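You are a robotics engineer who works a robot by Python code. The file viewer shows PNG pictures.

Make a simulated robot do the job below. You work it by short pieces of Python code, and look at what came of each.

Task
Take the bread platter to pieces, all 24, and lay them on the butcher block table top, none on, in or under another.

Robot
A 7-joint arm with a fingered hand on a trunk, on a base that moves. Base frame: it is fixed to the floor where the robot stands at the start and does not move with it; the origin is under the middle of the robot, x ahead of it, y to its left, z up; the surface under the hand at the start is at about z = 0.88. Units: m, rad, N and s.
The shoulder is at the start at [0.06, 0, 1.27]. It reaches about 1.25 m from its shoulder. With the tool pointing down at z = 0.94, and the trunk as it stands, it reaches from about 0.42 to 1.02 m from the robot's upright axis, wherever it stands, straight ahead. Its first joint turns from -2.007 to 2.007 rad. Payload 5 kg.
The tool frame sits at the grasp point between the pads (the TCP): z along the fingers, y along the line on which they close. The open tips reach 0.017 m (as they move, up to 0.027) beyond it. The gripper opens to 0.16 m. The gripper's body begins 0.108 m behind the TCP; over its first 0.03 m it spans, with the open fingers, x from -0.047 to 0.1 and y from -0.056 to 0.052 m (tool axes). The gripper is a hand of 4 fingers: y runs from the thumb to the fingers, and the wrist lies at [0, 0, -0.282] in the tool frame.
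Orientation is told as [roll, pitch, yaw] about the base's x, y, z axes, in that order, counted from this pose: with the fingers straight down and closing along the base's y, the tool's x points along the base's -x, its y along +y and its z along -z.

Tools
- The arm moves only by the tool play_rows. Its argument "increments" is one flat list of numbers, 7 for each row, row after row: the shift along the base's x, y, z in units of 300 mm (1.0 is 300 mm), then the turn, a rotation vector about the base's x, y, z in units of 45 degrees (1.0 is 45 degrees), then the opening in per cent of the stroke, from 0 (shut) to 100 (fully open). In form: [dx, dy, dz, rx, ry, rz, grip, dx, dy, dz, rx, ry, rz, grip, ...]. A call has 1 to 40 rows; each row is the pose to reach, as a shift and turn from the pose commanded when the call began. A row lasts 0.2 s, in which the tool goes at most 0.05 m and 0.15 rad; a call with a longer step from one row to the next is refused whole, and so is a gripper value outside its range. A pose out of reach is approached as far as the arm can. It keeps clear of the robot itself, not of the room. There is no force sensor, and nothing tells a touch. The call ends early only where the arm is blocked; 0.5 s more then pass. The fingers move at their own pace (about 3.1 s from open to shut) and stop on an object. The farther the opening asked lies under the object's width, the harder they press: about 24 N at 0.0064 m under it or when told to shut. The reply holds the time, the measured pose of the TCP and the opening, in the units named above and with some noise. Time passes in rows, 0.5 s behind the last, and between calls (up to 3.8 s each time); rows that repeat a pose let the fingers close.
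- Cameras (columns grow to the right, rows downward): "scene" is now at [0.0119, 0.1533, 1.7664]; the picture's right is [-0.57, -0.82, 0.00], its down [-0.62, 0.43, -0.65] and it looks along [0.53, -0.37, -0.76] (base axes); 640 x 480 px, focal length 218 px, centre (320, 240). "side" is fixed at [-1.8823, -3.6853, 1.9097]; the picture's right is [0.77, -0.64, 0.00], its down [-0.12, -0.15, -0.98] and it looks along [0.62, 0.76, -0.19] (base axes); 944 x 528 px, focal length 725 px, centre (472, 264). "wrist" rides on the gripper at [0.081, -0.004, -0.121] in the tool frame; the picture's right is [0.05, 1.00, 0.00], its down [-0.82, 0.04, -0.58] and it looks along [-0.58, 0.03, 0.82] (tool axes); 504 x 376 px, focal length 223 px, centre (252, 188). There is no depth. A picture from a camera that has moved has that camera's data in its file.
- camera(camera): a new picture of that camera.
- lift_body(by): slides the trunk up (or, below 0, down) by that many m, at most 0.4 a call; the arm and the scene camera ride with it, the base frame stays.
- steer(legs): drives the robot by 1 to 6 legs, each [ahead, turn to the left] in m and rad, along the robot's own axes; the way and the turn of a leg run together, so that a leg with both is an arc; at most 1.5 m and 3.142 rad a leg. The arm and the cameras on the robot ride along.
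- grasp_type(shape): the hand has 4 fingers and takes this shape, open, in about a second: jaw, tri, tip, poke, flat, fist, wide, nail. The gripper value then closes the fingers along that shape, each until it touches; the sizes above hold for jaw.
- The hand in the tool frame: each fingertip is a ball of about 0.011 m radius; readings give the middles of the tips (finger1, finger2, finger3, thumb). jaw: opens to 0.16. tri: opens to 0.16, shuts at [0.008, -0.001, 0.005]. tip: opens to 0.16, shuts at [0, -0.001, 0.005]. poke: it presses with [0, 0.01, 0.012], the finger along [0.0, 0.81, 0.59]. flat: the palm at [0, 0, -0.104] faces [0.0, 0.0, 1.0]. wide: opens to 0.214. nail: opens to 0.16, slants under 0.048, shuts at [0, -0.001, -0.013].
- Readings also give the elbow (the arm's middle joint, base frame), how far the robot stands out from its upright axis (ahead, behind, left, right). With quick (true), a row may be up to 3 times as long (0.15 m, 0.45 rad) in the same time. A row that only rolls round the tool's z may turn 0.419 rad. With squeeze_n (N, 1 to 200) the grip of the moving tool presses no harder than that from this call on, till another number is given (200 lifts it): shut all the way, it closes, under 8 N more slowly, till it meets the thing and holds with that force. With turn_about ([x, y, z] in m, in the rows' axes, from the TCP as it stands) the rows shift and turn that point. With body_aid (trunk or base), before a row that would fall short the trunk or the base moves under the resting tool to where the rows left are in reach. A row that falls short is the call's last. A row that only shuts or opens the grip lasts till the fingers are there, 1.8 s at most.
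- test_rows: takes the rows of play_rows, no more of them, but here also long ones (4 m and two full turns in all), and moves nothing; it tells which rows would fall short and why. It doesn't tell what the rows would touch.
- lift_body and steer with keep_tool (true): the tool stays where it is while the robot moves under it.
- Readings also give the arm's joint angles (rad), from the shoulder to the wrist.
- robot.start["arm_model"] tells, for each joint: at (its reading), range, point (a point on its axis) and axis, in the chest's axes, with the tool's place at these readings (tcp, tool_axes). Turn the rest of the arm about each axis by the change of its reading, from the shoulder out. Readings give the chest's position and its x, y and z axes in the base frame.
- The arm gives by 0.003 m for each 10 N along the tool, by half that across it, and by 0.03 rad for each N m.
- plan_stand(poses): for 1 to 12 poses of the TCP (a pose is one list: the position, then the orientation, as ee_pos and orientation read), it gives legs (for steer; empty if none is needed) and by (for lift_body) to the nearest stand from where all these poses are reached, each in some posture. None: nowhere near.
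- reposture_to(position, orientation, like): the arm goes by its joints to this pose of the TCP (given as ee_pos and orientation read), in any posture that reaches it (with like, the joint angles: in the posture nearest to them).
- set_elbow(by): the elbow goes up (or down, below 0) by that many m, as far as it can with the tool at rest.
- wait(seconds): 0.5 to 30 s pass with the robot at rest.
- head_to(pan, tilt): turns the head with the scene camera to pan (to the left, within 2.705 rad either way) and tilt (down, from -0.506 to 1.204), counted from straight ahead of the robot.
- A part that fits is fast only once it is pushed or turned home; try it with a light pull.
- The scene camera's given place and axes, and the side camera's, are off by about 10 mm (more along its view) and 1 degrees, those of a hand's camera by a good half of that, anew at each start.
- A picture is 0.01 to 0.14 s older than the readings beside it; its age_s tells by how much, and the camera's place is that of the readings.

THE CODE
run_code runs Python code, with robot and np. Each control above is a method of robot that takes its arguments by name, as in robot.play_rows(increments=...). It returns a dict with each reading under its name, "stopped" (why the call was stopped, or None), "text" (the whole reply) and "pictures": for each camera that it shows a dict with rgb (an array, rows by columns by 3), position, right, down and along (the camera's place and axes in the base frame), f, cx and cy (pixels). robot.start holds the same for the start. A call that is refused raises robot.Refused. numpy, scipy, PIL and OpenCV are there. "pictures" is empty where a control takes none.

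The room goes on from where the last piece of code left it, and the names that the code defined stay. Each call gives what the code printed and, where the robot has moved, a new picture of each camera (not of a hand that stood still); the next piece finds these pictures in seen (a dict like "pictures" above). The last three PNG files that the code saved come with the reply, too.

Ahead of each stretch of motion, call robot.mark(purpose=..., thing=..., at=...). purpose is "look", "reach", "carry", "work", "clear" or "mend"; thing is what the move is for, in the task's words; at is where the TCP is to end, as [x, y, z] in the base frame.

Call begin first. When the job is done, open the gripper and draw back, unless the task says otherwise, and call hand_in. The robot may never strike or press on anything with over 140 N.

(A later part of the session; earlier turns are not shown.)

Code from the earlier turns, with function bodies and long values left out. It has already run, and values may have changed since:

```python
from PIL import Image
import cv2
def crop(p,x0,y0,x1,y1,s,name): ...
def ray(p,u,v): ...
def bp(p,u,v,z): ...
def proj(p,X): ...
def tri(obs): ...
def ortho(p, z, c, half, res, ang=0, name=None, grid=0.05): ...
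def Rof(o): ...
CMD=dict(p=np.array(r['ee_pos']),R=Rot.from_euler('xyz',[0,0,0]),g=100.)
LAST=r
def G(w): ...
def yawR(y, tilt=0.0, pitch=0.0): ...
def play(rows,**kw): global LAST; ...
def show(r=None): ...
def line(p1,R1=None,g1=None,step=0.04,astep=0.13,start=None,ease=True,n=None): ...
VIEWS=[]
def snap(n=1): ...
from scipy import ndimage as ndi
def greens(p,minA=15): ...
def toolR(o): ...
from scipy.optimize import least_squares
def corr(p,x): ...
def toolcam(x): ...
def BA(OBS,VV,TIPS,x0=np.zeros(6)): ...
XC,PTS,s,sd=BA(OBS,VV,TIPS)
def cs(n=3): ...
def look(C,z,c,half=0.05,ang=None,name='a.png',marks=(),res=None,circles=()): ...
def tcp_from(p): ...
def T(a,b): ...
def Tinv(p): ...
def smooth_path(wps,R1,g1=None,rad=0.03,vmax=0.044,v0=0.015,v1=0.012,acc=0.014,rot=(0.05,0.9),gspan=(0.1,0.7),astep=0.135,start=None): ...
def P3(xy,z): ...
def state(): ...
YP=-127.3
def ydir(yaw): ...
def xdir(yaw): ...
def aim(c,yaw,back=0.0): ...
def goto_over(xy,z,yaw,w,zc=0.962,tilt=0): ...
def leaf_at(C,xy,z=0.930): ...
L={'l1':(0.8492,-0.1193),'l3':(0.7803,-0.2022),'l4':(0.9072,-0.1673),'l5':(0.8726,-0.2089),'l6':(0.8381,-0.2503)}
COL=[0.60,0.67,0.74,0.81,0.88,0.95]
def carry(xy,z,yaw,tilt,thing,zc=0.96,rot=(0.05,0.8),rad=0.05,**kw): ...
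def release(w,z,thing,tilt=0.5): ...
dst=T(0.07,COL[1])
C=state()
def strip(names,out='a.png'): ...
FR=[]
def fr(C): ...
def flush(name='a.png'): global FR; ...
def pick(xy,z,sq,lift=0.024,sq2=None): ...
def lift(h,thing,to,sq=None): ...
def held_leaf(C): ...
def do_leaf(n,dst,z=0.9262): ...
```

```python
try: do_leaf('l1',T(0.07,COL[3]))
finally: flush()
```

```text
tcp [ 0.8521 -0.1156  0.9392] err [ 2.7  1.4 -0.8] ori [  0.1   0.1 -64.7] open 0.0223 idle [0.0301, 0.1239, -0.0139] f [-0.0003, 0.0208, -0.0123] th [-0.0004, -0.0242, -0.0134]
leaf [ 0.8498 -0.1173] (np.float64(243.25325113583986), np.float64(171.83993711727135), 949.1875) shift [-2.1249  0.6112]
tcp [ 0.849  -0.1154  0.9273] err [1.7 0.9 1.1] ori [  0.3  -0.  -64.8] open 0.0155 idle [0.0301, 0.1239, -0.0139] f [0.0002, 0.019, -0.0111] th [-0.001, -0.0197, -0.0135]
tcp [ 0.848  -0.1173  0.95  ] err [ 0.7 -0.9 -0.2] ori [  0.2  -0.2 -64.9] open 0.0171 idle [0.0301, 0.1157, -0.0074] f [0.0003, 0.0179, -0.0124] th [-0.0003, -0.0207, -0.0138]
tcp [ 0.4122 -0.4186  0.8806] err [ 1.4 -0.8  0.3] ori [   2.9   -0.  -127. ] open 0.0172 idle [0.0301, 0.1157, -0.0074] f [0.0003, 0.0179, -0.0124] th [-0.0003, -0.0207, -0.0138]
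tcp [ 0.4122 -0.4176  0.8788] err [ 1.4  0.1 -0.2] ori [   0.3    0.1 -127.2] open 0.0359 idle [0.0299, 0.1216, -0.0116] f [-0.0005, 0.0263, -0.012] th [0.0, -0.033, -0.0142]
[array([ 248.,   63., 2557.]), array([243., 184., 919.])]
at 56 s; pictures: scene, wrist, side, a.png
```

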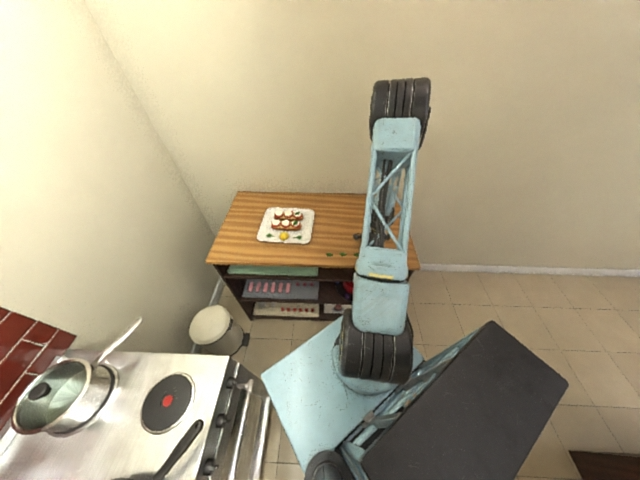

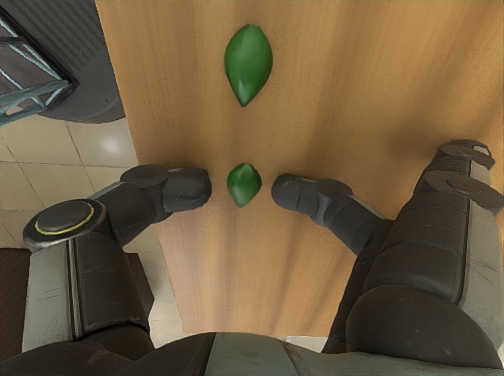

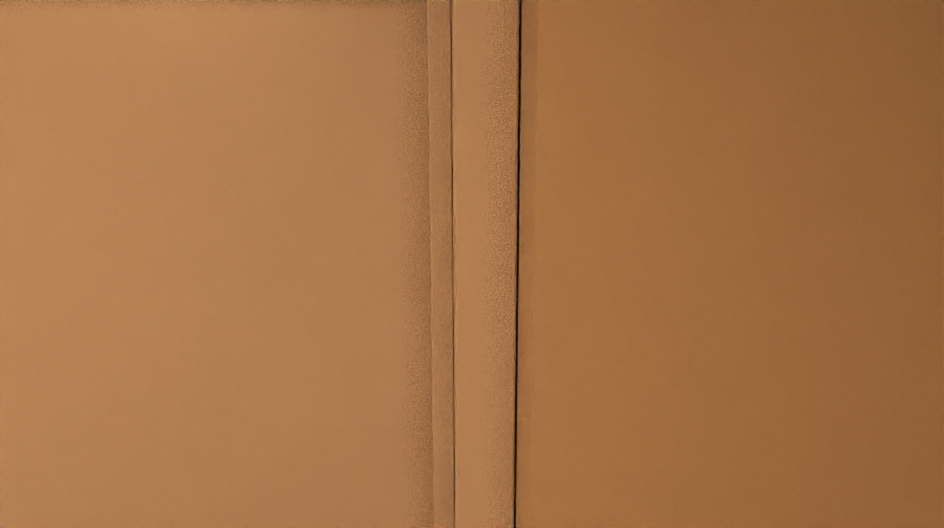

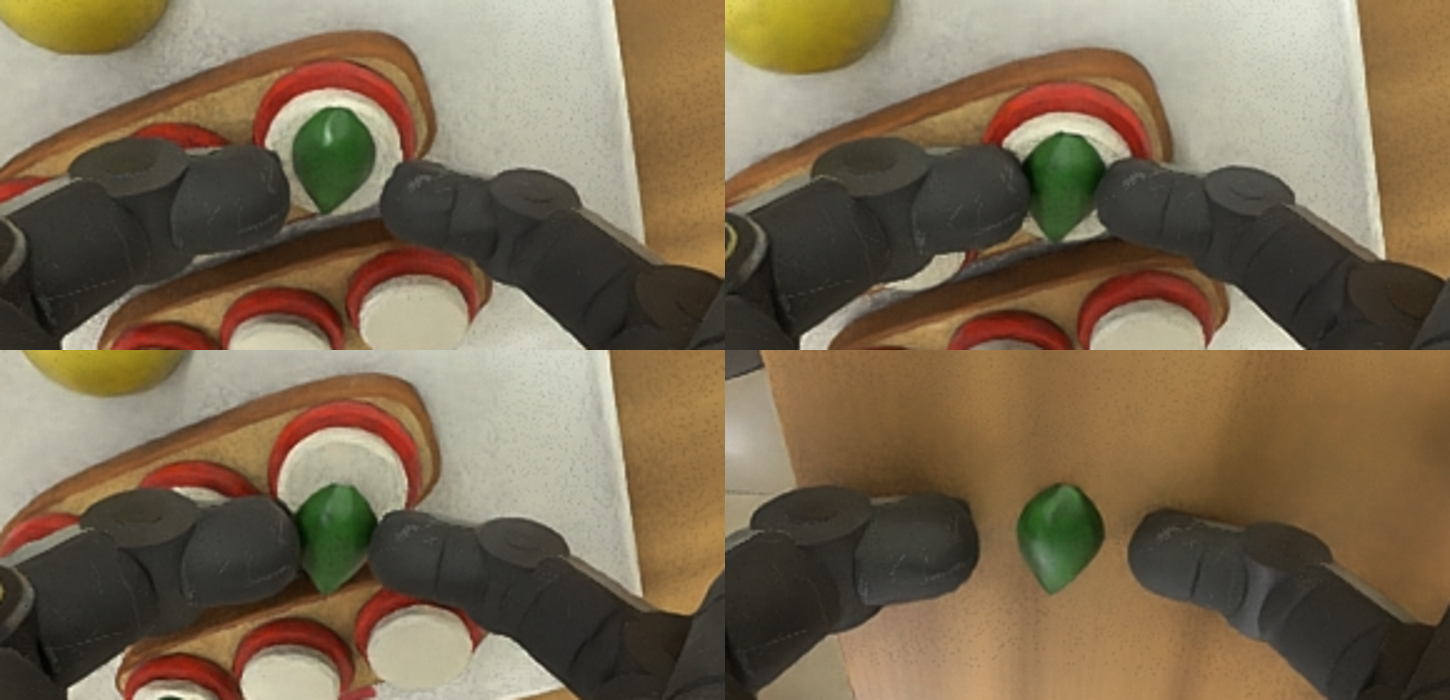

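```python
for i,V in enumerate(VIEWS): print(i,V['ee'],np.round(np.degrees(V['ori']),0),V['open'])
```

```text
0 [ 0.7309 -0.0882  1.2024] [0. 0. 0.] 0.1602
1 [ 0.7835 -0.2048  1.0489] [ -0.   0. -65.] 0.0498
2 [ 0.7799 -0.2022  0.9761] [ -0.   0. -65.] 0.0346
3 [ 0.8137 -0.1609  0.9391] [ -0.   0. -65.] 0.021
4 [ 0.8174 -0.1576  0.927 ] [ -0.   0. -65.] 0.021
5 [ 0.8156 -0.1575  0.9272] [  0.   0. -65.] 0.0227
6 [ 0.8155 -0.1569  0.9281] [ -0.   0. -65.] 0.0161
7 [ 0.8166 -0.1586  0.9582] [ -0.   0. -65.] 0.0131
8 [ 0.8166 -0.1586  0.9582] [ -0.   0. -65.] 0.0131
9 [ 0.5356 -0.2511  0.8972] [   9.   -0. -127.] 0.0121
10 [ 0.538  -0.2502  0.8865] [   9.    0. -127.] 0.0121
11 [ 0.538  -0.2508  0.883 ] [   9.   -0. -127.] 0.0121
12 [ 0.5385 -0.2503  0.8884] [   9.   -0. -127.] 0.0218
13 [ 0.5359 -0.2476  0.9237] [   9.   -0. -127.] 0.0281
14 [ 0.5508 -0.2595  0.8813] [  -1.    0. -127.] 0.0285
15 [ 0.5406 -0.2517  0.8808] [  -1.    0. -127.] 0.0284
16 [ 0.5406 -0.2517  0.8808] [  -1.    0. -127.] 0.0284
17 [ 0.5407 -0.2519  0.8783] [  -1.    0. -127.] 0.029
18 [ 0.5373 -0.2493  0.8785] [  -1.   -0. -127.] 0.0397
19 [ 0.9084 -0.1643  0.9404] [  0.   0. -65.] 0.0222
20 [ 0.9086 -0.1641  0.9266] [  0.  -0. -65.] 0.0164
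21 [ 0.9085 -0.1638  0.9491] [  0.  -0. -65.] 0.0164
22 [ 0.4956 -0.3055  0.8787] [   3.    0. -127.] 0.0165
23 [ 0.496  -0.305   0.8785] [   0.    0. -127.] 0.0363
24 [ 0.8734 -0.2059  0.9407] [ -0.  -0. -65.] 0.0225
25 [ 0.8727 -0.2055  0.9281] [  0.  -0. -65.] 0.0173
26 [ 0.8717 -0.2056  0.95  ] [  0.  -0. -65.] 0.0155
27 [ 0.4541 -0.3619  0.8802] [   3.   -0. -127.] 0.0155
28 [ 0.4534 -0.3614  0.879 ] [   1.   -0. -127.] 0.0344
29 [ 0.8518 -0.1158  0.9385] [ -0.  -0. -65.] 0.0223
30 [ 0.8494 -0.1151  0.9274] [  0.  -0. -65.] 0.0155
31 [ 0.8483 -0.1161  0.9497] [  0.  -0. -65.] 0.0171
32 [ 0.4117 -0.4178  0.8789] [   3.    0. -127.] 0.0172
33 [ 0.4105 -0.4171  0.8788] [   0.   -0. -127.] 0.0359
at 56 s; pictures: none, as the robot has not moved
```

```python
ST={1:(0.8492,-0.1190),2:(0.8149,-0.1606),3:(0.7803,-0.2022),4:(0.9069,-0.1668),5:(0.8724,-0.2084),6:(0.8381,-0.2503)}
def circ(c,r,z,n=72):
    t=np.linspace(0,2*np.pi,n,endpoint=False); return np.stack([c[0]+r*np.cos(t),c[1]+r*np.sin(t),np.full(n,z)],1)
def overlay(C,box,s,curves,name):
    x0,y0,x1,y1=box
    im=np.array(Image.fromarray(C['rgb'][y0:y1,x0:x1]).resize(((x1-x0)*s,(y1-y0)*s),Image.BICUBIC))
    for X,col in curves:
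        for u,v in proj(C,X): cv2.circle(im,(int((u-x0)*s),int((v-y0)*s)),1,col,-1)
    Image.fromarray(im).save(name)
cur=[]
for k,c in ST.items():
    cur+=[(circ(c,0.0195,0.927),(0,0,255)),(circ(c,0.0195,0.920),(0,255,255)),(circ(c,0.023,0.913),(255,255,0))]
overlay(corr(VIEWS[31],XC),(130,110,340,270),6,cur,'a.png')
overlay(corr(VIEWS[21],XC),(15,0,255,170),5,cur,'b.png')
```

```text
at 56 s; pictures: a.png, b.png
```

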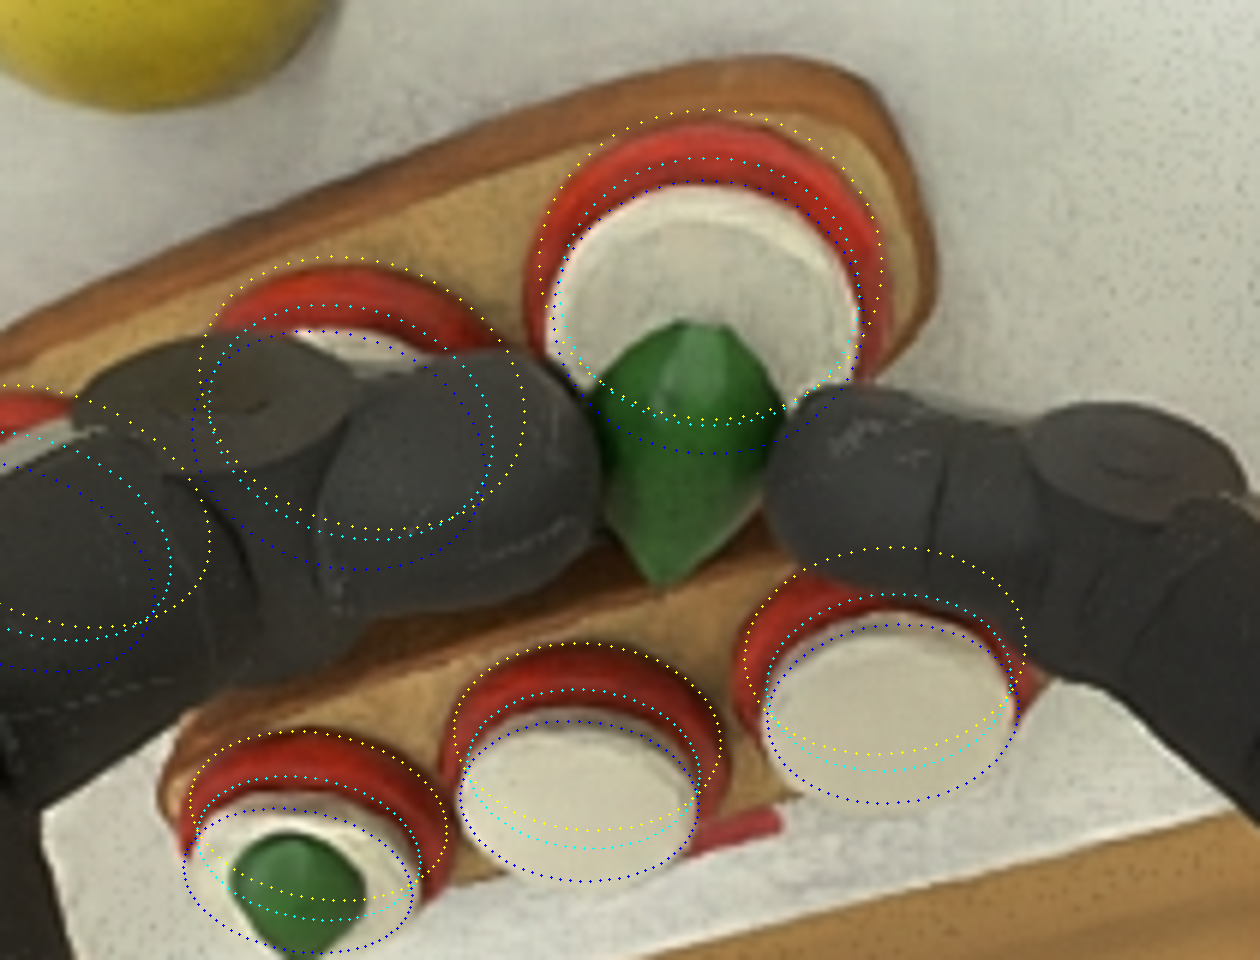

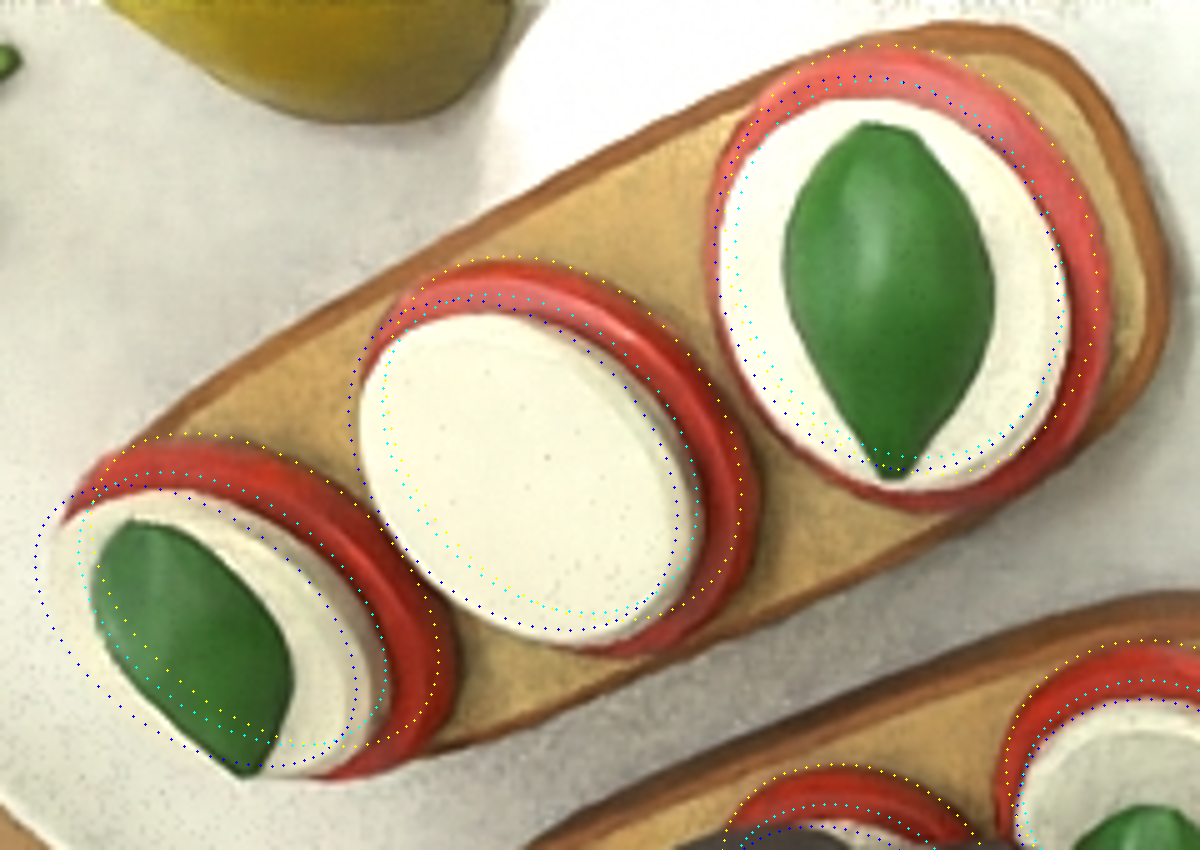

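```python
def masks(im):
    f=im.astype(float);R_,G_,B_=f[...,0],f[...,1],f[...,2]
    red=(R_>1.75*G_)&(R_>70)&(R_-G_>45)&(np.abs(G_-B_)<0.16*R_+4)
    white=(B_>0.70*R_)&(R_>110)&(G_>0.88*R_)
    dark=(f.max(-1)<115)&(f.max(-1)-f.min(-1)<22)
    return red,white,dark
def fit_disc(C,c0,z,kind,r0,draw=None):
    res=0.0002;half=0.04
    im=ortho(C,z,c0,half,res,0); red,white,dark=masks(im); n=im.shape[0]
    dark=ndi.binary_dilation(dark,iterations=6)
    pts=[]
    for t in np.radians(np.arange(0,360,4)):
        rr=np.arange(r0-0.007,r0+0.007,res); ii=np.round((half-rr*np.cos(t))/res-.5).astype(int); jj=np.round((half-rr*np.sin(t))/res-.5).astype(int)
        a,w,d=red[ii,jj],white[ii,jj],dark[ii,jj]
        if kind=='cheese':
            if not a.any() or not w[:8].all(): continue
            k=np.argmax(a); k0=np.nonzero(w[:k])[0]
            if len(k0)==0 or k-k0[-1]>8 or d[k0[-1]:k+1].any(): continue
            rad=rr[k]-res/2
        else:
            if not a.any(): continue
            k=len(a)-1-np.argmax(a[::-1])
            if k>len(a)-4 or d[max(k-3,0):k+4].any(): continue
            rad=rr[k]+res/2
        pts.append(np.array(c0[:2])+rad*np.array([np.cos(t),np.sin(t)]))
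    pts=np.array(pts)
    s=least_squares(lambda x:np.r_[(np.linalg.norm(pts-x[:2],axis=1)-x[2])/0.0004,(x[2]-r0)/0.0003],[c0[0],c0[1],r0],loss='soft_l1',x_scale=0.001)
    return s.x[:2],s.x[2],len(pts)
for i in (2,3,19,21,24,26,29,31):
    C=corr(VIEWS[i],XC);o=[]
    for k,c in ST.items():
        try:
            a=fit_disc(C,c,0.924,'cheese',0.0198)
            if a[2]>35:o.append((k,np.round((a[0]-c)*1000,1),round(a[1]*1000,1),a[2]))
        except Exception as e: pass
    print(i,o)
YS=-94
xy=aim(np.array(ST[4])+0.0012*xdir(-65),YS)
robot.mark(purpose="reach",thing="cheese slice",at=[*xy,0.922])
goto_over(xy,0.938,YS,0.041); C=state()
c,rr,n=fit_disc(C,ST[4],0.924,'cheese',0.0198); print(c,rr,n)
look(C,0.924,ST[4],half=0.07,marks=[tcp_from(VIEWS[-1])[0]],circles=[(c,rr)]);
```

```text
2 [(1, array([-0. , -2.4]), np.float64(19.9), 36), (3, array([ 0.8, -2.4]), np.float64(20.5), 45)]
3 [(1, array([ 1.2, -2.9]), np.float64(20.2), 41), (2, array([ 1.2, -2.5]), np.float64(20.1), 43)]
19 [(2, array([ 0.5, -3. ]), np.float64(21.2), 52), (4, array([ 1.1, -1.7]), np.float64(20.2), 47)]
21 [(2, array([ 1.1, -2.1]), np.float64(20.9), 52), (4, array([ 1. , -1.6]), np.float64(20.5), 53)]
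24 [(2, array([ 1.5, -2.5]), np.float64(20.6), 75), (4, array([ 0.6, -2.5]), np.float64(20.4), 58), (5, array([ 0.8, -1.3]), np.float64(19.9), 37)]
26 [(2, array([ 1.4, -3. ]), np.float64(20.8), 87), (4, array([ 1.6, -2.9]), np.float64(20.6), 59), (5, array([ 1.1, -2.7]), np.float64(20.4), 46)]
29 []
31 [(1, array([ 0.6, -2.6]), np.float64(20.4), 54)]
tcp [ 0.9104 -0.1658  0.9386] err [1.8 2.2 0.6] ori [ -0.3  -0.  -94.1] open 0.0397 idle [0.0299, 0.1216, -0.0116] f [0.0002, 0.0304, -0.0118] th [0.0, -0.033, -0.0142]
[ 0.9078 -0.168 ] 0.02058787867620344 54
at 60 s; pictures: scene, wrist, side, a.png
```

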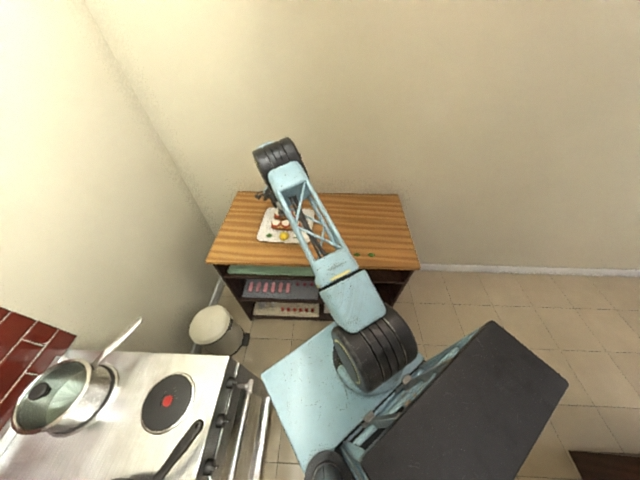

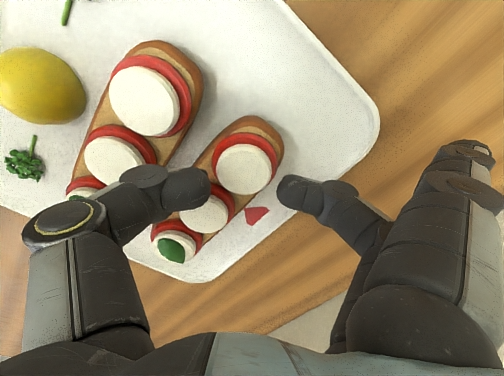

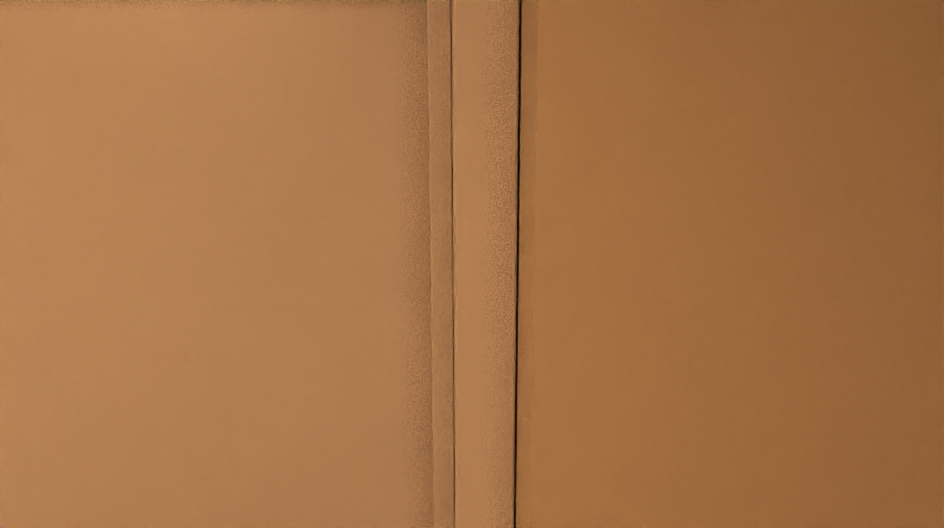

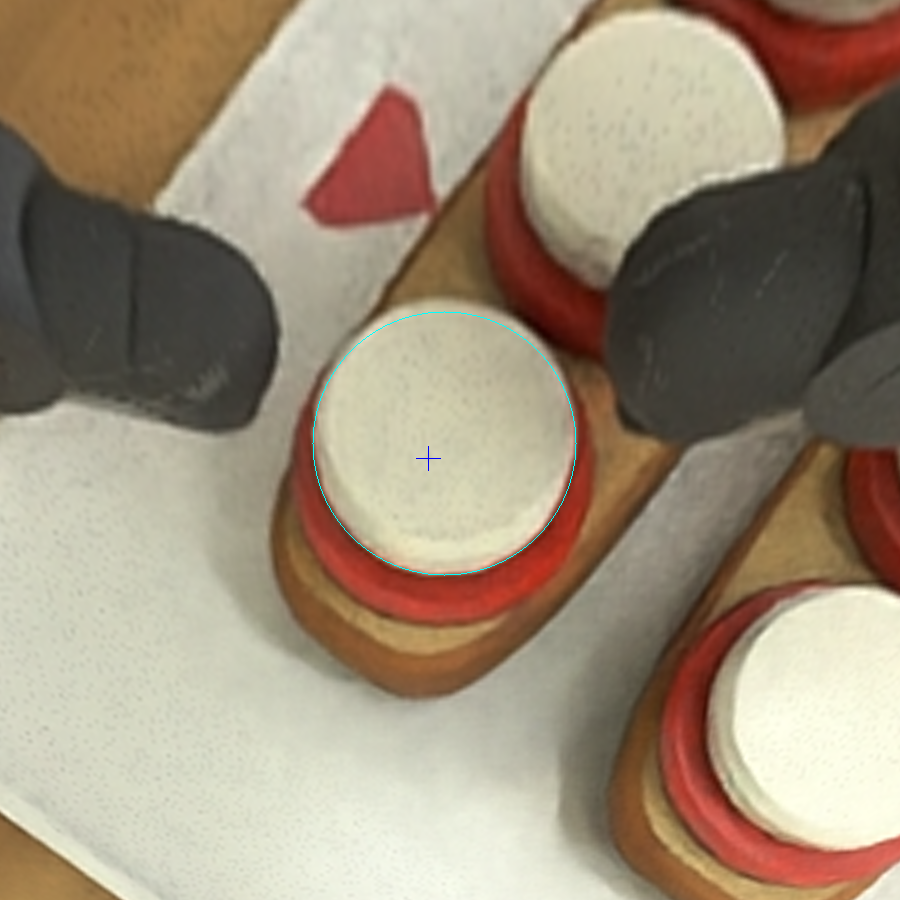

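```python
t=tcp_from(VIEWS[-1])[0]; d=aim(c,YS)-t[:2]; print(d)
try:
    pick(CMD['p'][:2]+d,0.9222,3)
    dst=T(0.165,COL[0])
    C=lift(0.024,"cheese slice",[*dst,0.88],2.5)
finally: flush()
```

```text
[-0.0014 -0.0023]
tcp [ 0.9092 -0.1699  0.9217] err [ 2.   0.4 -0.5] ori [ -0.1  -0.1 -94.2] open 0.0318 idle [0.03, 0.116, -0.0071] f [-0.0005, 0.0253, -0.0118] th [0.0008, -0.0306, -0.0137]
tcp [ 0.9078 -0.169   0.9448] err [ 0.6  1.3 -1.4] ori [ -0.2  -0.  -94.1] open 0.031 idle [0.0305, 0.1119, -0.0054] f [-0.0005, 0.0253, -0.0118] th [0.0002, -0.0288, -0.0139]
at 63 s; pictures: scene, wrist, side, a.png
```

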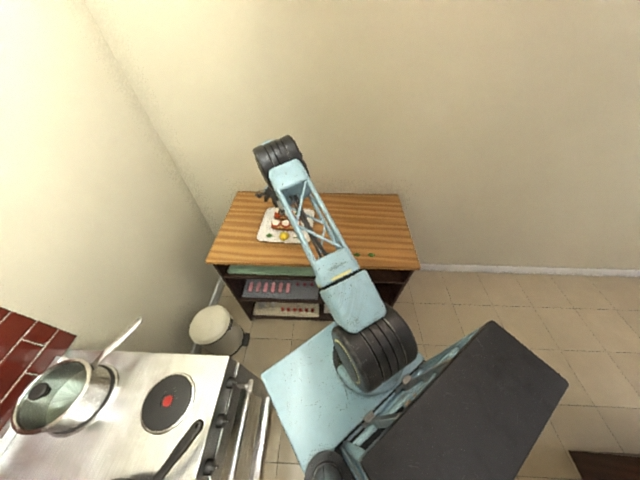

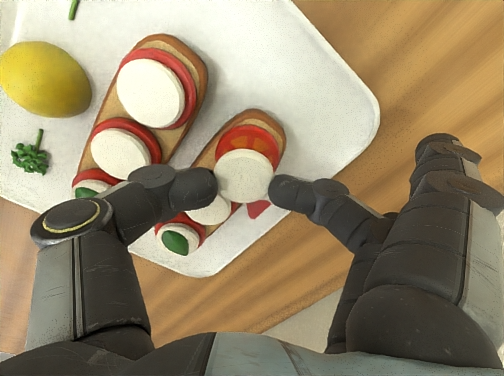

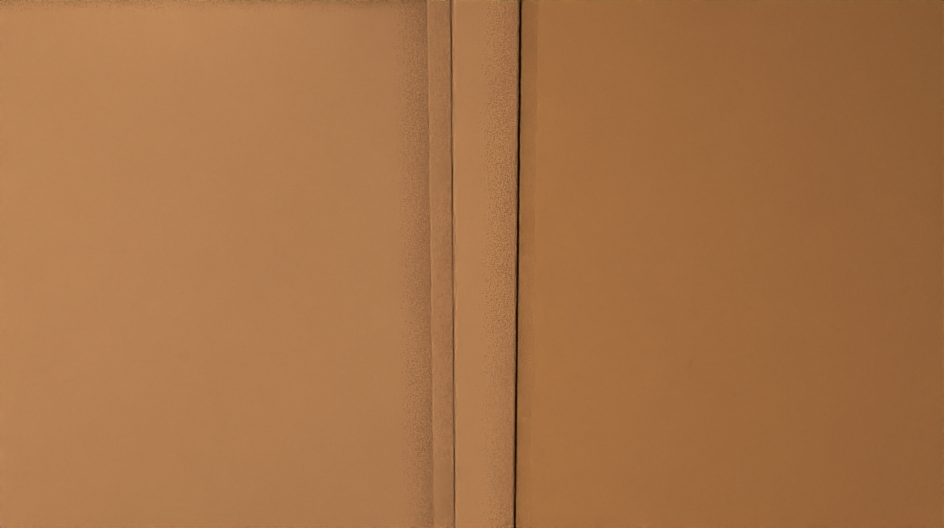

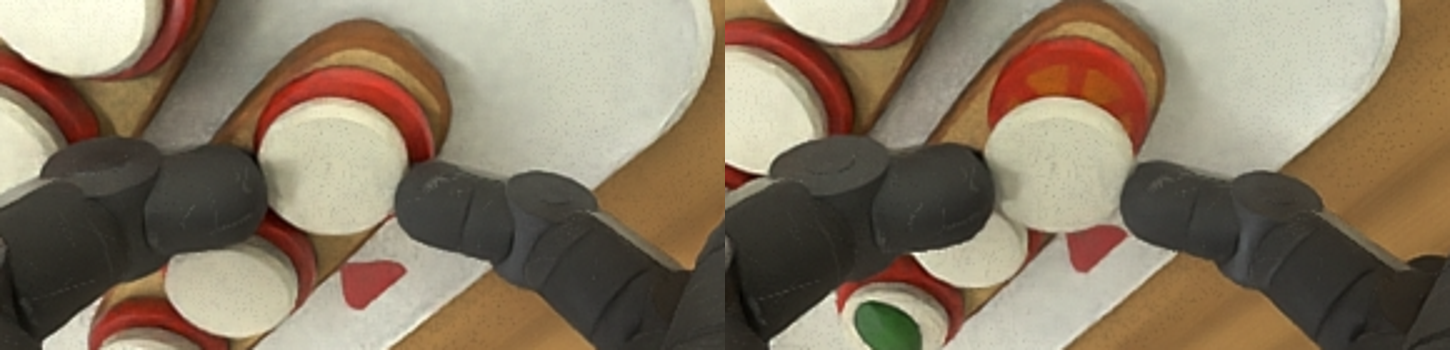

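```python
try:
    carry(dst,0.8812,YP,3,"cheese slice"); C=state(); fr(C)
    release(0.046,0.8803,"cheese slice",tilt=1); C=state(); fr(C)
finally: flush()
```

```text
tcp [ 0.6137 -0.3091  0.8833] err [ 0.1 -0.9  2.1] ori [   3.     0.1 -127.2] open 0.0319 idle [0.0305, 0.1119, -0.0054] f [0.0001, 0.0257, -0.0121] th [0.0002, -0.0288, -0.0139]
tcp [ 0.6142 -0.3084  0.8804] err [ 0.6 -0.2  0.1] ori [   1.3    0.1 -127.1] open 0.0476 idle [0.0301, 0.1234, -0.0145] f [0.0005, 0.0337, -0.0123] th [0.0001, -0.0353, -0.014]
at 67 s; pictures: scene, wrist, side, a.png
```

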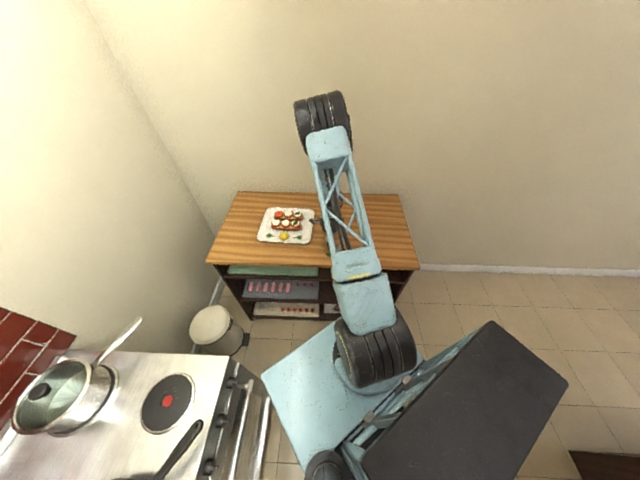

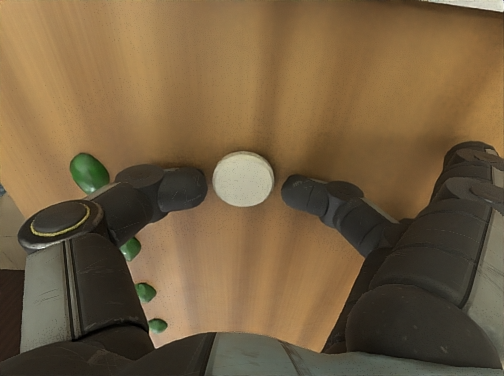

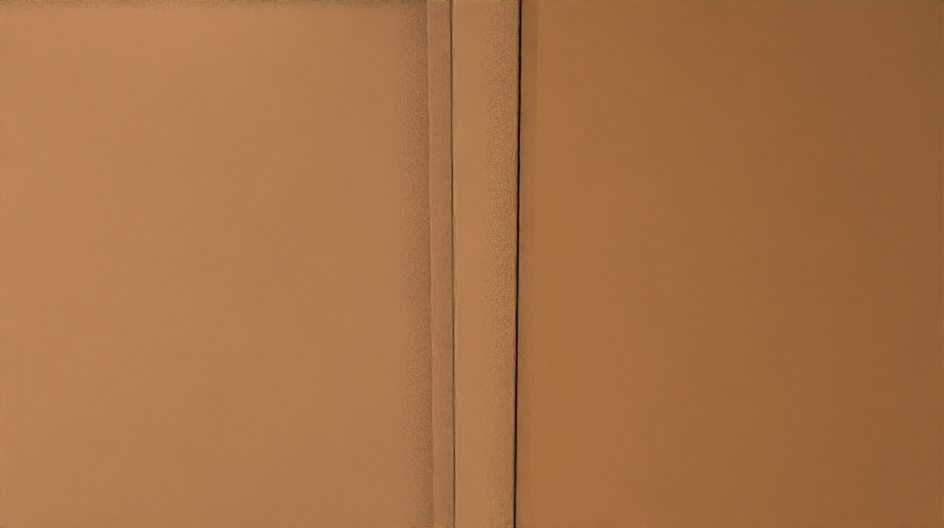

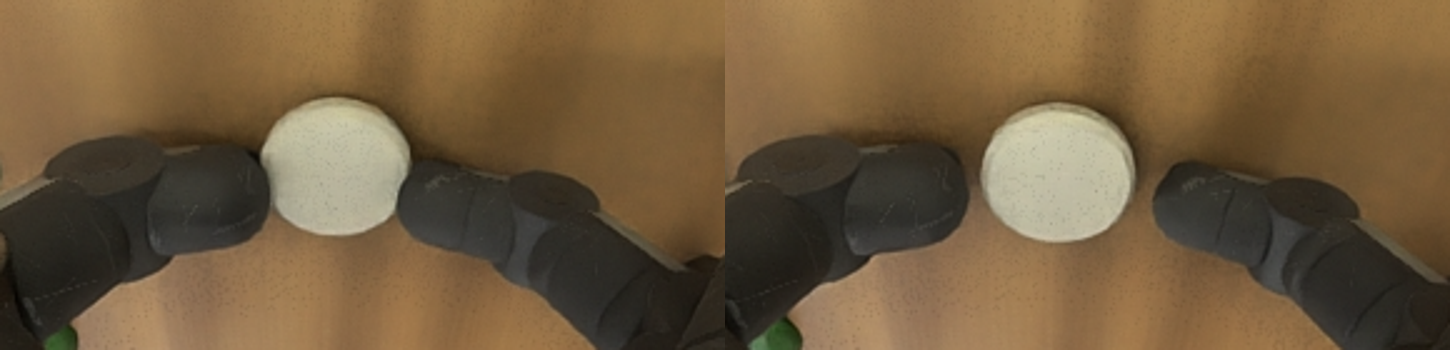

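```python
def do_leaf(n,dst,z=0.9265,tilt=1.0):
    xy=aim(L[n],-65,0.002)
    robot.mark(purpose="reach",thing="basil leaf",at=[*xy,z])
    goto_over(xy,0.940,-65,0.022,tilt=tilt); C=state(); fr(C)
    c,g=leaf_at(C,L[n]); t=tcp_from(VIEWS[-1])[0]
    d=aim(c,-65,0.002)-t[:2]; print('leaf',c,g,'shift',d*1000)
    assert np.linalg.norm(d)<0.005 and 800<g[2]<1100
    pick(CMD['p'][:2]+(d if np.linalg.norm(d)>0.001 else 0),z,3)
    C=lift(0.024,"basil leaf",[*dst,0.88],2)
    assert held_leaf(C) and LAST['opening']>0.01
    carry(dst,0.8803,YP,3,"basil leaf"); C=state()
    release(0.034,0.879,"basil leaf"); C=state(); fr(C); print([np.round(g,0) for g in greens(C)])
for b in (COL[4],COL[5]):
    print(T(0.07,b),np.linalg.norm(T(0.07,b)))
try: do_leaf('l6',T(0.07,COL[4]))
finally: flush()
```

```text
[ 0.3684 -0.4734] 0.5998915757725493
[ 0.326  -0.5291] 0.6214813796618577
tcp [ 0.8385 -0.2464  0.9381] err [ 0.1  1.6 -1.9] ori [  1.1   0.1 -64.8] open 0.0222 idle [0.03, 0.1244, -0.0145] f [-0.0005, 0.021, -0.0121] th [0.0005, -0.0235, -0.014]
leaf [ 0.8382 -0.2486] (np.float64(245.34232296492388), np.float64(174.51343481138318), 944.375) shift [0.0029 0.0517]
tcp [ 0.8395 -0.2459  0.929 ] err [1.1 2.  2.5] ori [  1.2  -0.1 -65. ] open 0.0164 idle [0.03, 0.1244, -0.0145] f [0.0002, 0.0177, -0.0113] th [-0.0006, -0.0209, -0.0135]
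tcp [ 0.8399 -0.2477  0.9497] err [ 1.6  0.3 -0.8] ori [  1.1  -0.1 -64.9] open 0.0153 idle [0.03, 0.1153, -0.0071] f [0.0001, 0.0167, -0.0118] th [0.0004, -0.0217, -0.0143]
tcp [ 0.3684 -0.4724  0.8809] err [0.  1.  0.6] ori [   3.1   -0.2 -127.2] open 0.0154 idle [0.03, 0.1153, -0.0071] f [0.0001, 0.0167, -0.0118] th [0.0004, -0.0217, -0.0143]
tcp [ 0.3701 -0.473   0.8798] err [1.7 0.5 0.8] ori [   0.7    0.2 -127.2] open 0.0353 idle [0.0302, 0.1252, -0.0154] f [-0.0002, 0.0283, -0.0123] th [0.0003, -0.0302, -0.0132]
[array([ 249.,   65., 2457.]), array([242., 183., 911.])]
at 78 s; pictures: scene, wrist, side, a.png
```

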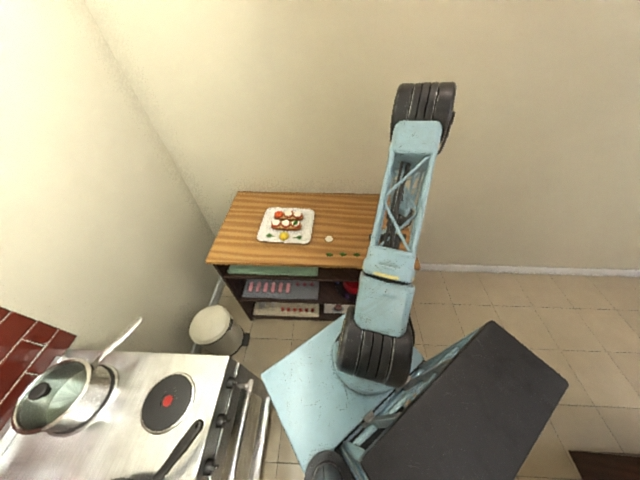

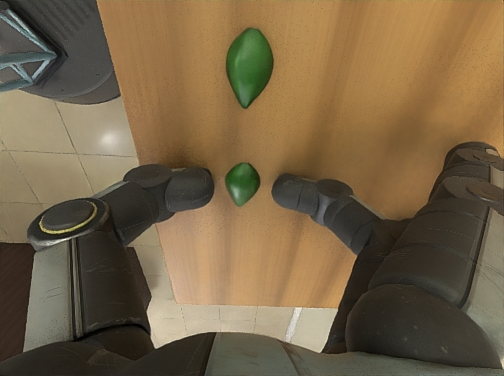

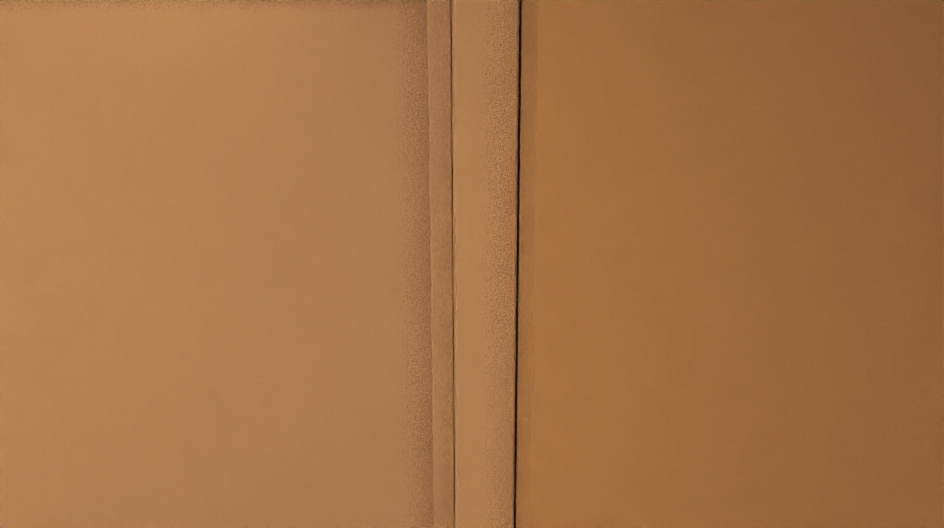

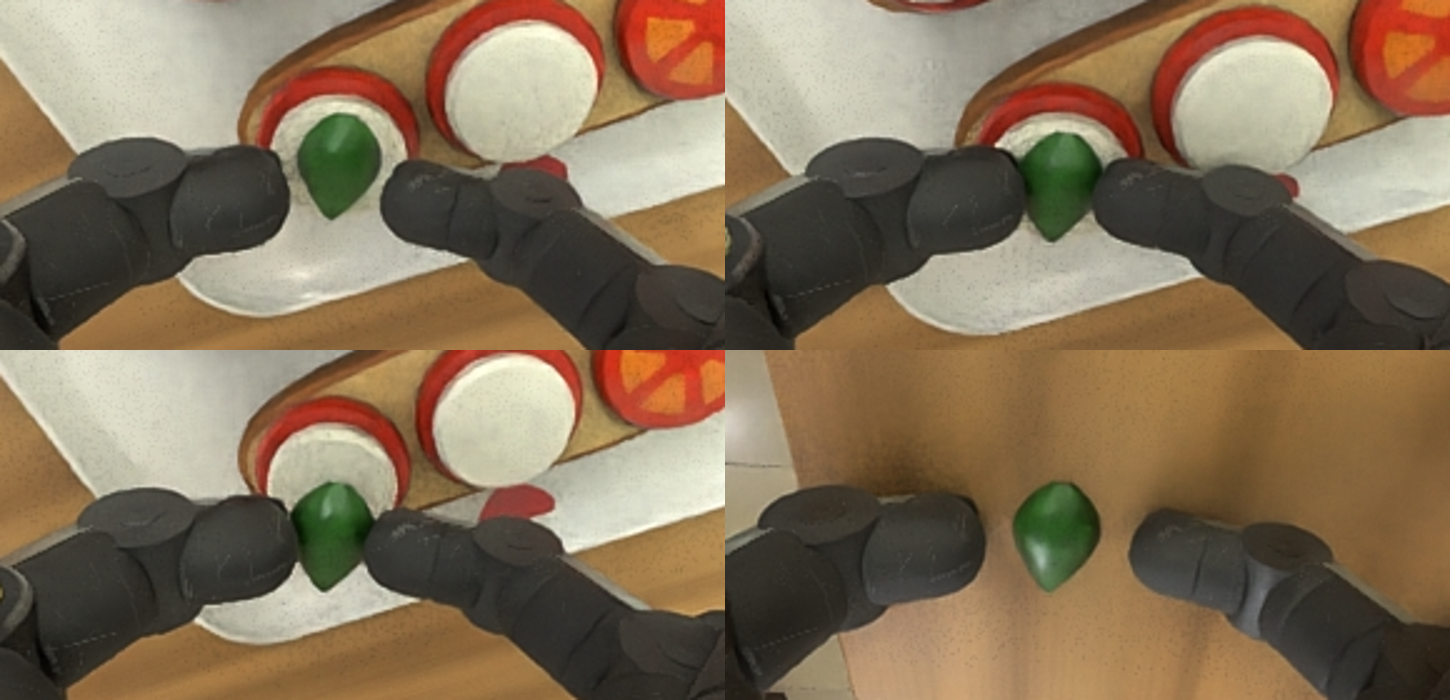

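```python
try: do_leaf('l3',T(0.07,COL[5]),z=0.927)
finally: flush()
print(LAST['text'])
```

```text
tcp [ 0.7815 -0.198   0.9395] err [ 0.9  1.9 -0.5] ori [  1.   -0.1 -64.9] open 0.0225 idle [0.0299, 0.1199, -0.011] f [0.0, 0.0222, -0.0117] th [0.0002, -0.0236, -0.0139]
leaf [ 0.7799 -0.2011] (np.float64(243.25433302637637), np.float64(173.54897881996973), 950.1875) shift [-1.2886 -0.7448]
tcp [ 0.7807 -0.1997  0.9284] err [1.4 0.9 1.4] ori [  1.1  -0.2 -65. ] open 0.0165 idle [0.0295, 0.1239, -0.0156] f [-0.0007, 0.0181, -0.0124] th [-0.0002, -0.0215, -0.0138]
tcp [ 0.7816 -0.2024  0.9511] err [ 2.3 -1.8  0.1] ori [  1.1  -0.1 -65. ] open 0.016 idle [0.03, 0.1138, -0.0077] f [-0.0007, 0.0181, -0.0124] th [-0.0007, -0.0216, -0.0142]
tcp [ 0.3287 -0.528   0.8809] err [2.7 1.2 0.6] ori [   3.2    0.1 -127.1] open 0.015 idle [0.0297, 0.1159, -0.0071] f [0.0, 0.0182, -0.0111] th [0.0004, -0.0203, -0.0135]
tcp [ 0.3278 -0.5279  0.8805] err [1.8 1.2 1.5] ori [   0.5    0.  -127.2] open 0.0319 idle [0.0299, 0.1241, -0.0148] f [-0.0003, 0.028, -0.0111] th [0.0004, -0.0301, -0.0141]
[array([ 246.,   67., 2419.]), array([243., 183., 902.])]
time: 90.2
ee_pos: [0.3264, -0.5283, 0.88]
orientation: [0.011, -0.002, -2.221]
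opening: 0.0319
shape: nail
fingertips: [[0.0299, 0.1241, -0.0148], [-0.0003, 0.028, -0.0111], [-0.03, 0.1242, -0.0134], [0.0004, -0.0301, -0.0141]]
joint angles: [0.967, 0.824, -0.168, 1.981, 0.368, 0.354, -0.778]
elbow: [0.279, -0.3286, 1.5767]
joints allow a turn about the tool's z of: [4.538, -3.491]
trunk travel left (down, up): [-0.625, 0.365]
robot x, y, heading: [0.0021, 0.0004, 0.002]
stands out: [0.463, 0.31, 0.35, 0.645]
chest position: [0.0001, -0.0006, 1.2701]
chest axes: [[1.0, -0.0001, 0.0001], [0.0001, 1.0, 0.0002], [-0.0001, -0.0002, 1.0]]
head pan, tilt: [-0.607, 0.86]
at 90 s; pictures: scene, wrist, side, a.png
```

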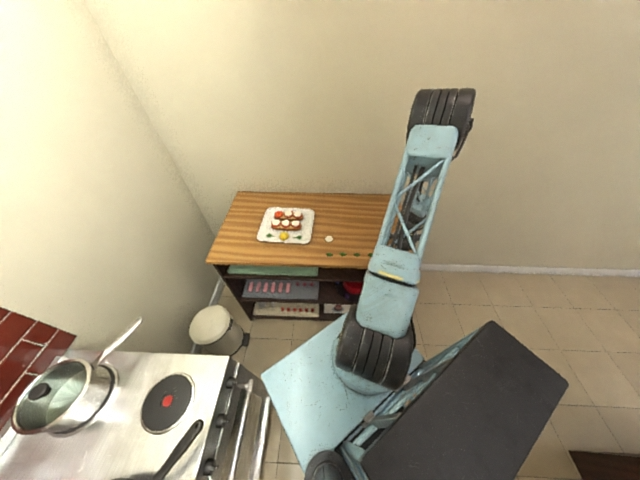

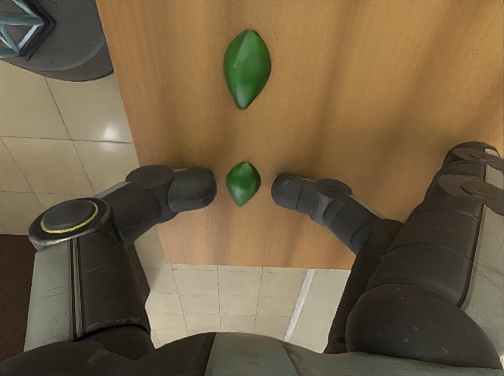

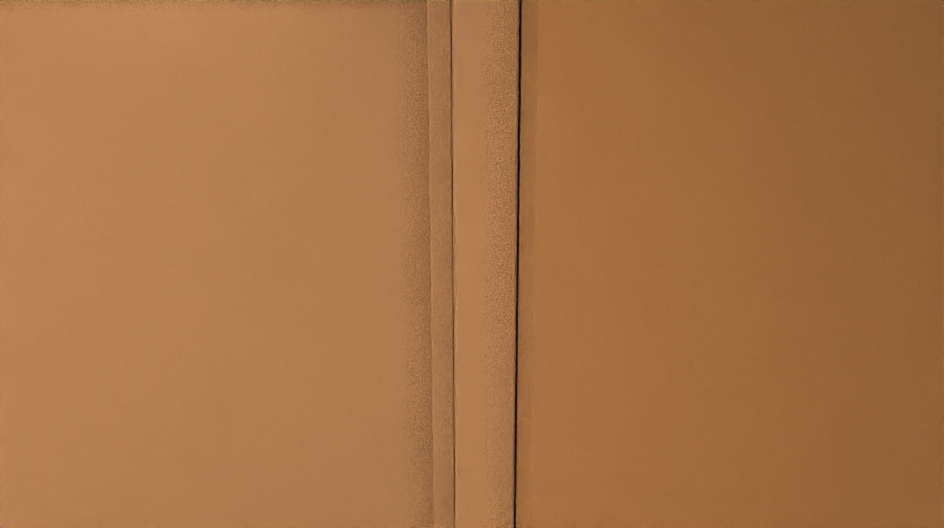

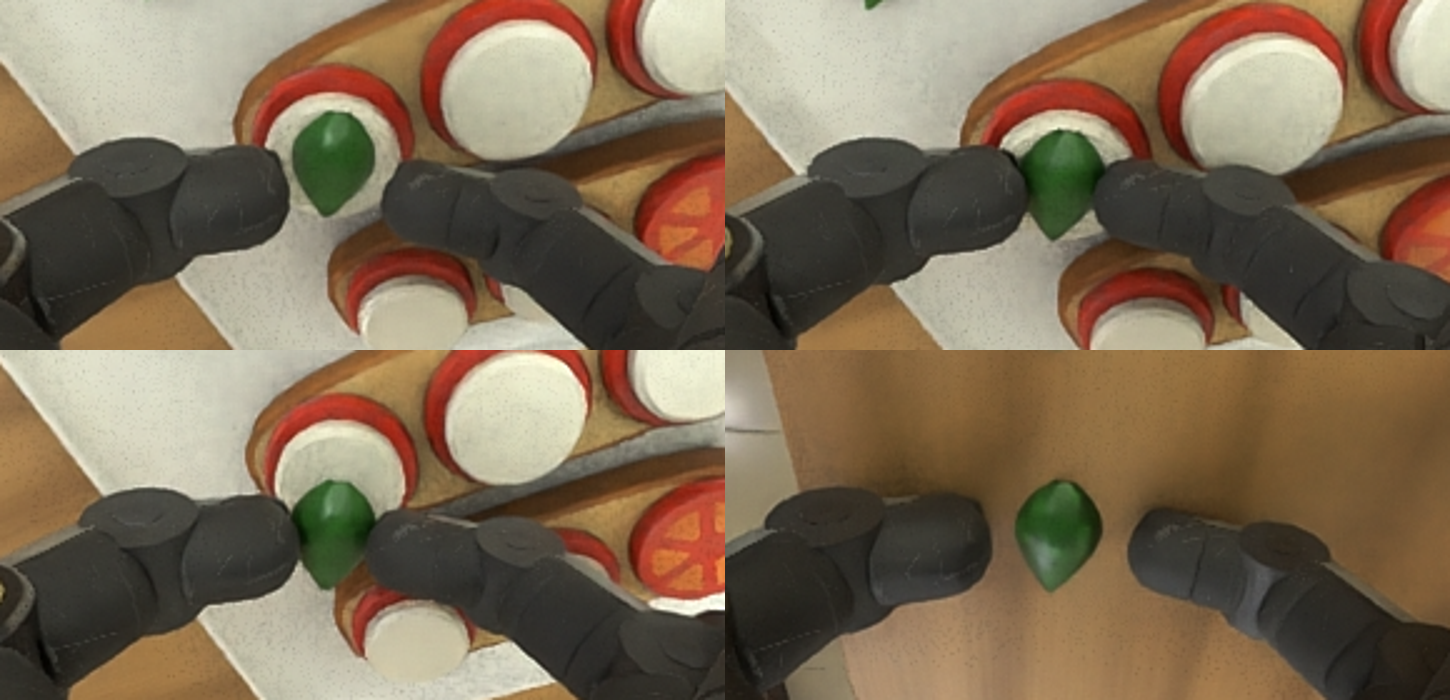

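```python
SC={k:np.array(v)+[0.0010,-0.0022] for k,v in ST.items()}
def do_cheese(k,dst,yaw=YS,z=0.9215,tilt=0):
    xy=aim(SC[k],yaw)
    robot.mark(purpose="reach",thing="cheese slice",at=[*xy,z])
    goto_over(xy,0.938,yaw,0.041,tilt=tilt); C=state(); fr(C)
    c,rr,n=fit_disc(C,SC[k],0.924,'cheese',0.0203); t=tcp_from(VIEWS[-1])[0]
    d=aim(c,yaw)-t[:2]; print('cheese',c,rr,n,'shift',d*1000)
    assert np.linalg.norm(d)<0.005 and n>25
    pick(CMD['p'][:2]+(d if np.linalg.norm(d)>0.001 else 0),z,3)
    assert 0.027<LAST['opening']<0.037
    C=lift(0.024,"cheese slice",[*dst,0.88],2.5)
    assert 0.027<LAST['opening']<0.036
    carry(dst,0.8825,YP,3,"cheese slice"); C=state()
    release(0.044,0.882,"cheese slice",tilt=2); C=state(); fr(C)
try: do_cheese(5,T(0.165,COL[1]))
finally: flush()
```

```text
tcp [ 0.8739 -0.2095  0.9381] err [-0.7  1.2  0.1] ori [  0.1  -0.  -94.1] open 0.0397 idle [0.0299, 0.1241, -0.0148] f [0.0004, 0.0309, -0.0123] th [-0.0002, -0.0326, -0.0135]
cheese [ 0.873  -0.2106] 0.020690461122868636 42 shift [ 0.2945 -1.2277]
tcp [ 0.8752 -0.2113  0.9221] err [0.3 0.6 0.6] ori [  0.1  -0.  -94. ] open 0.0326 idle [0.0299, 0.1181, -0.0095] f [0.0009, 0.0261, -0.0133] th [0.0005, -0.029, -0.0136]
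tcp [ 0.8772 -0.2106  0.9438] err [ 2.3  1.4 -1.7] ori [  0.2  -0.1 -94. ] open 0.0311 idle [0.03, 0.1118, -0.0049] f [0.0001, 0.0265, -0.012] th [0.0005, -0.029, -0.0136]
tcp [ 0.5703 -0.3631  0.884 ] err [-0.9  0.8  1.5] ori [   3.     0.  -126.9] open 0.0311 idle [0.03, 0.1135, -0.0051] f [0.0001, 0.0265, -0.012] th [0.0005, -0.029, -0.0136]
tcp [ 0.5726 -0.361   0.8823] err [1.4 2.9 0.3] ori [   2.    -0.  -127.5] open 0.0423 idle [0.0302, 0.1245, -0.0154] f [-0.0002, 0.0327, -0.0115] th [0.0005, -0.0353, -0.0134]
at 102 s; pictures: scene, wrist, side, a.png
```

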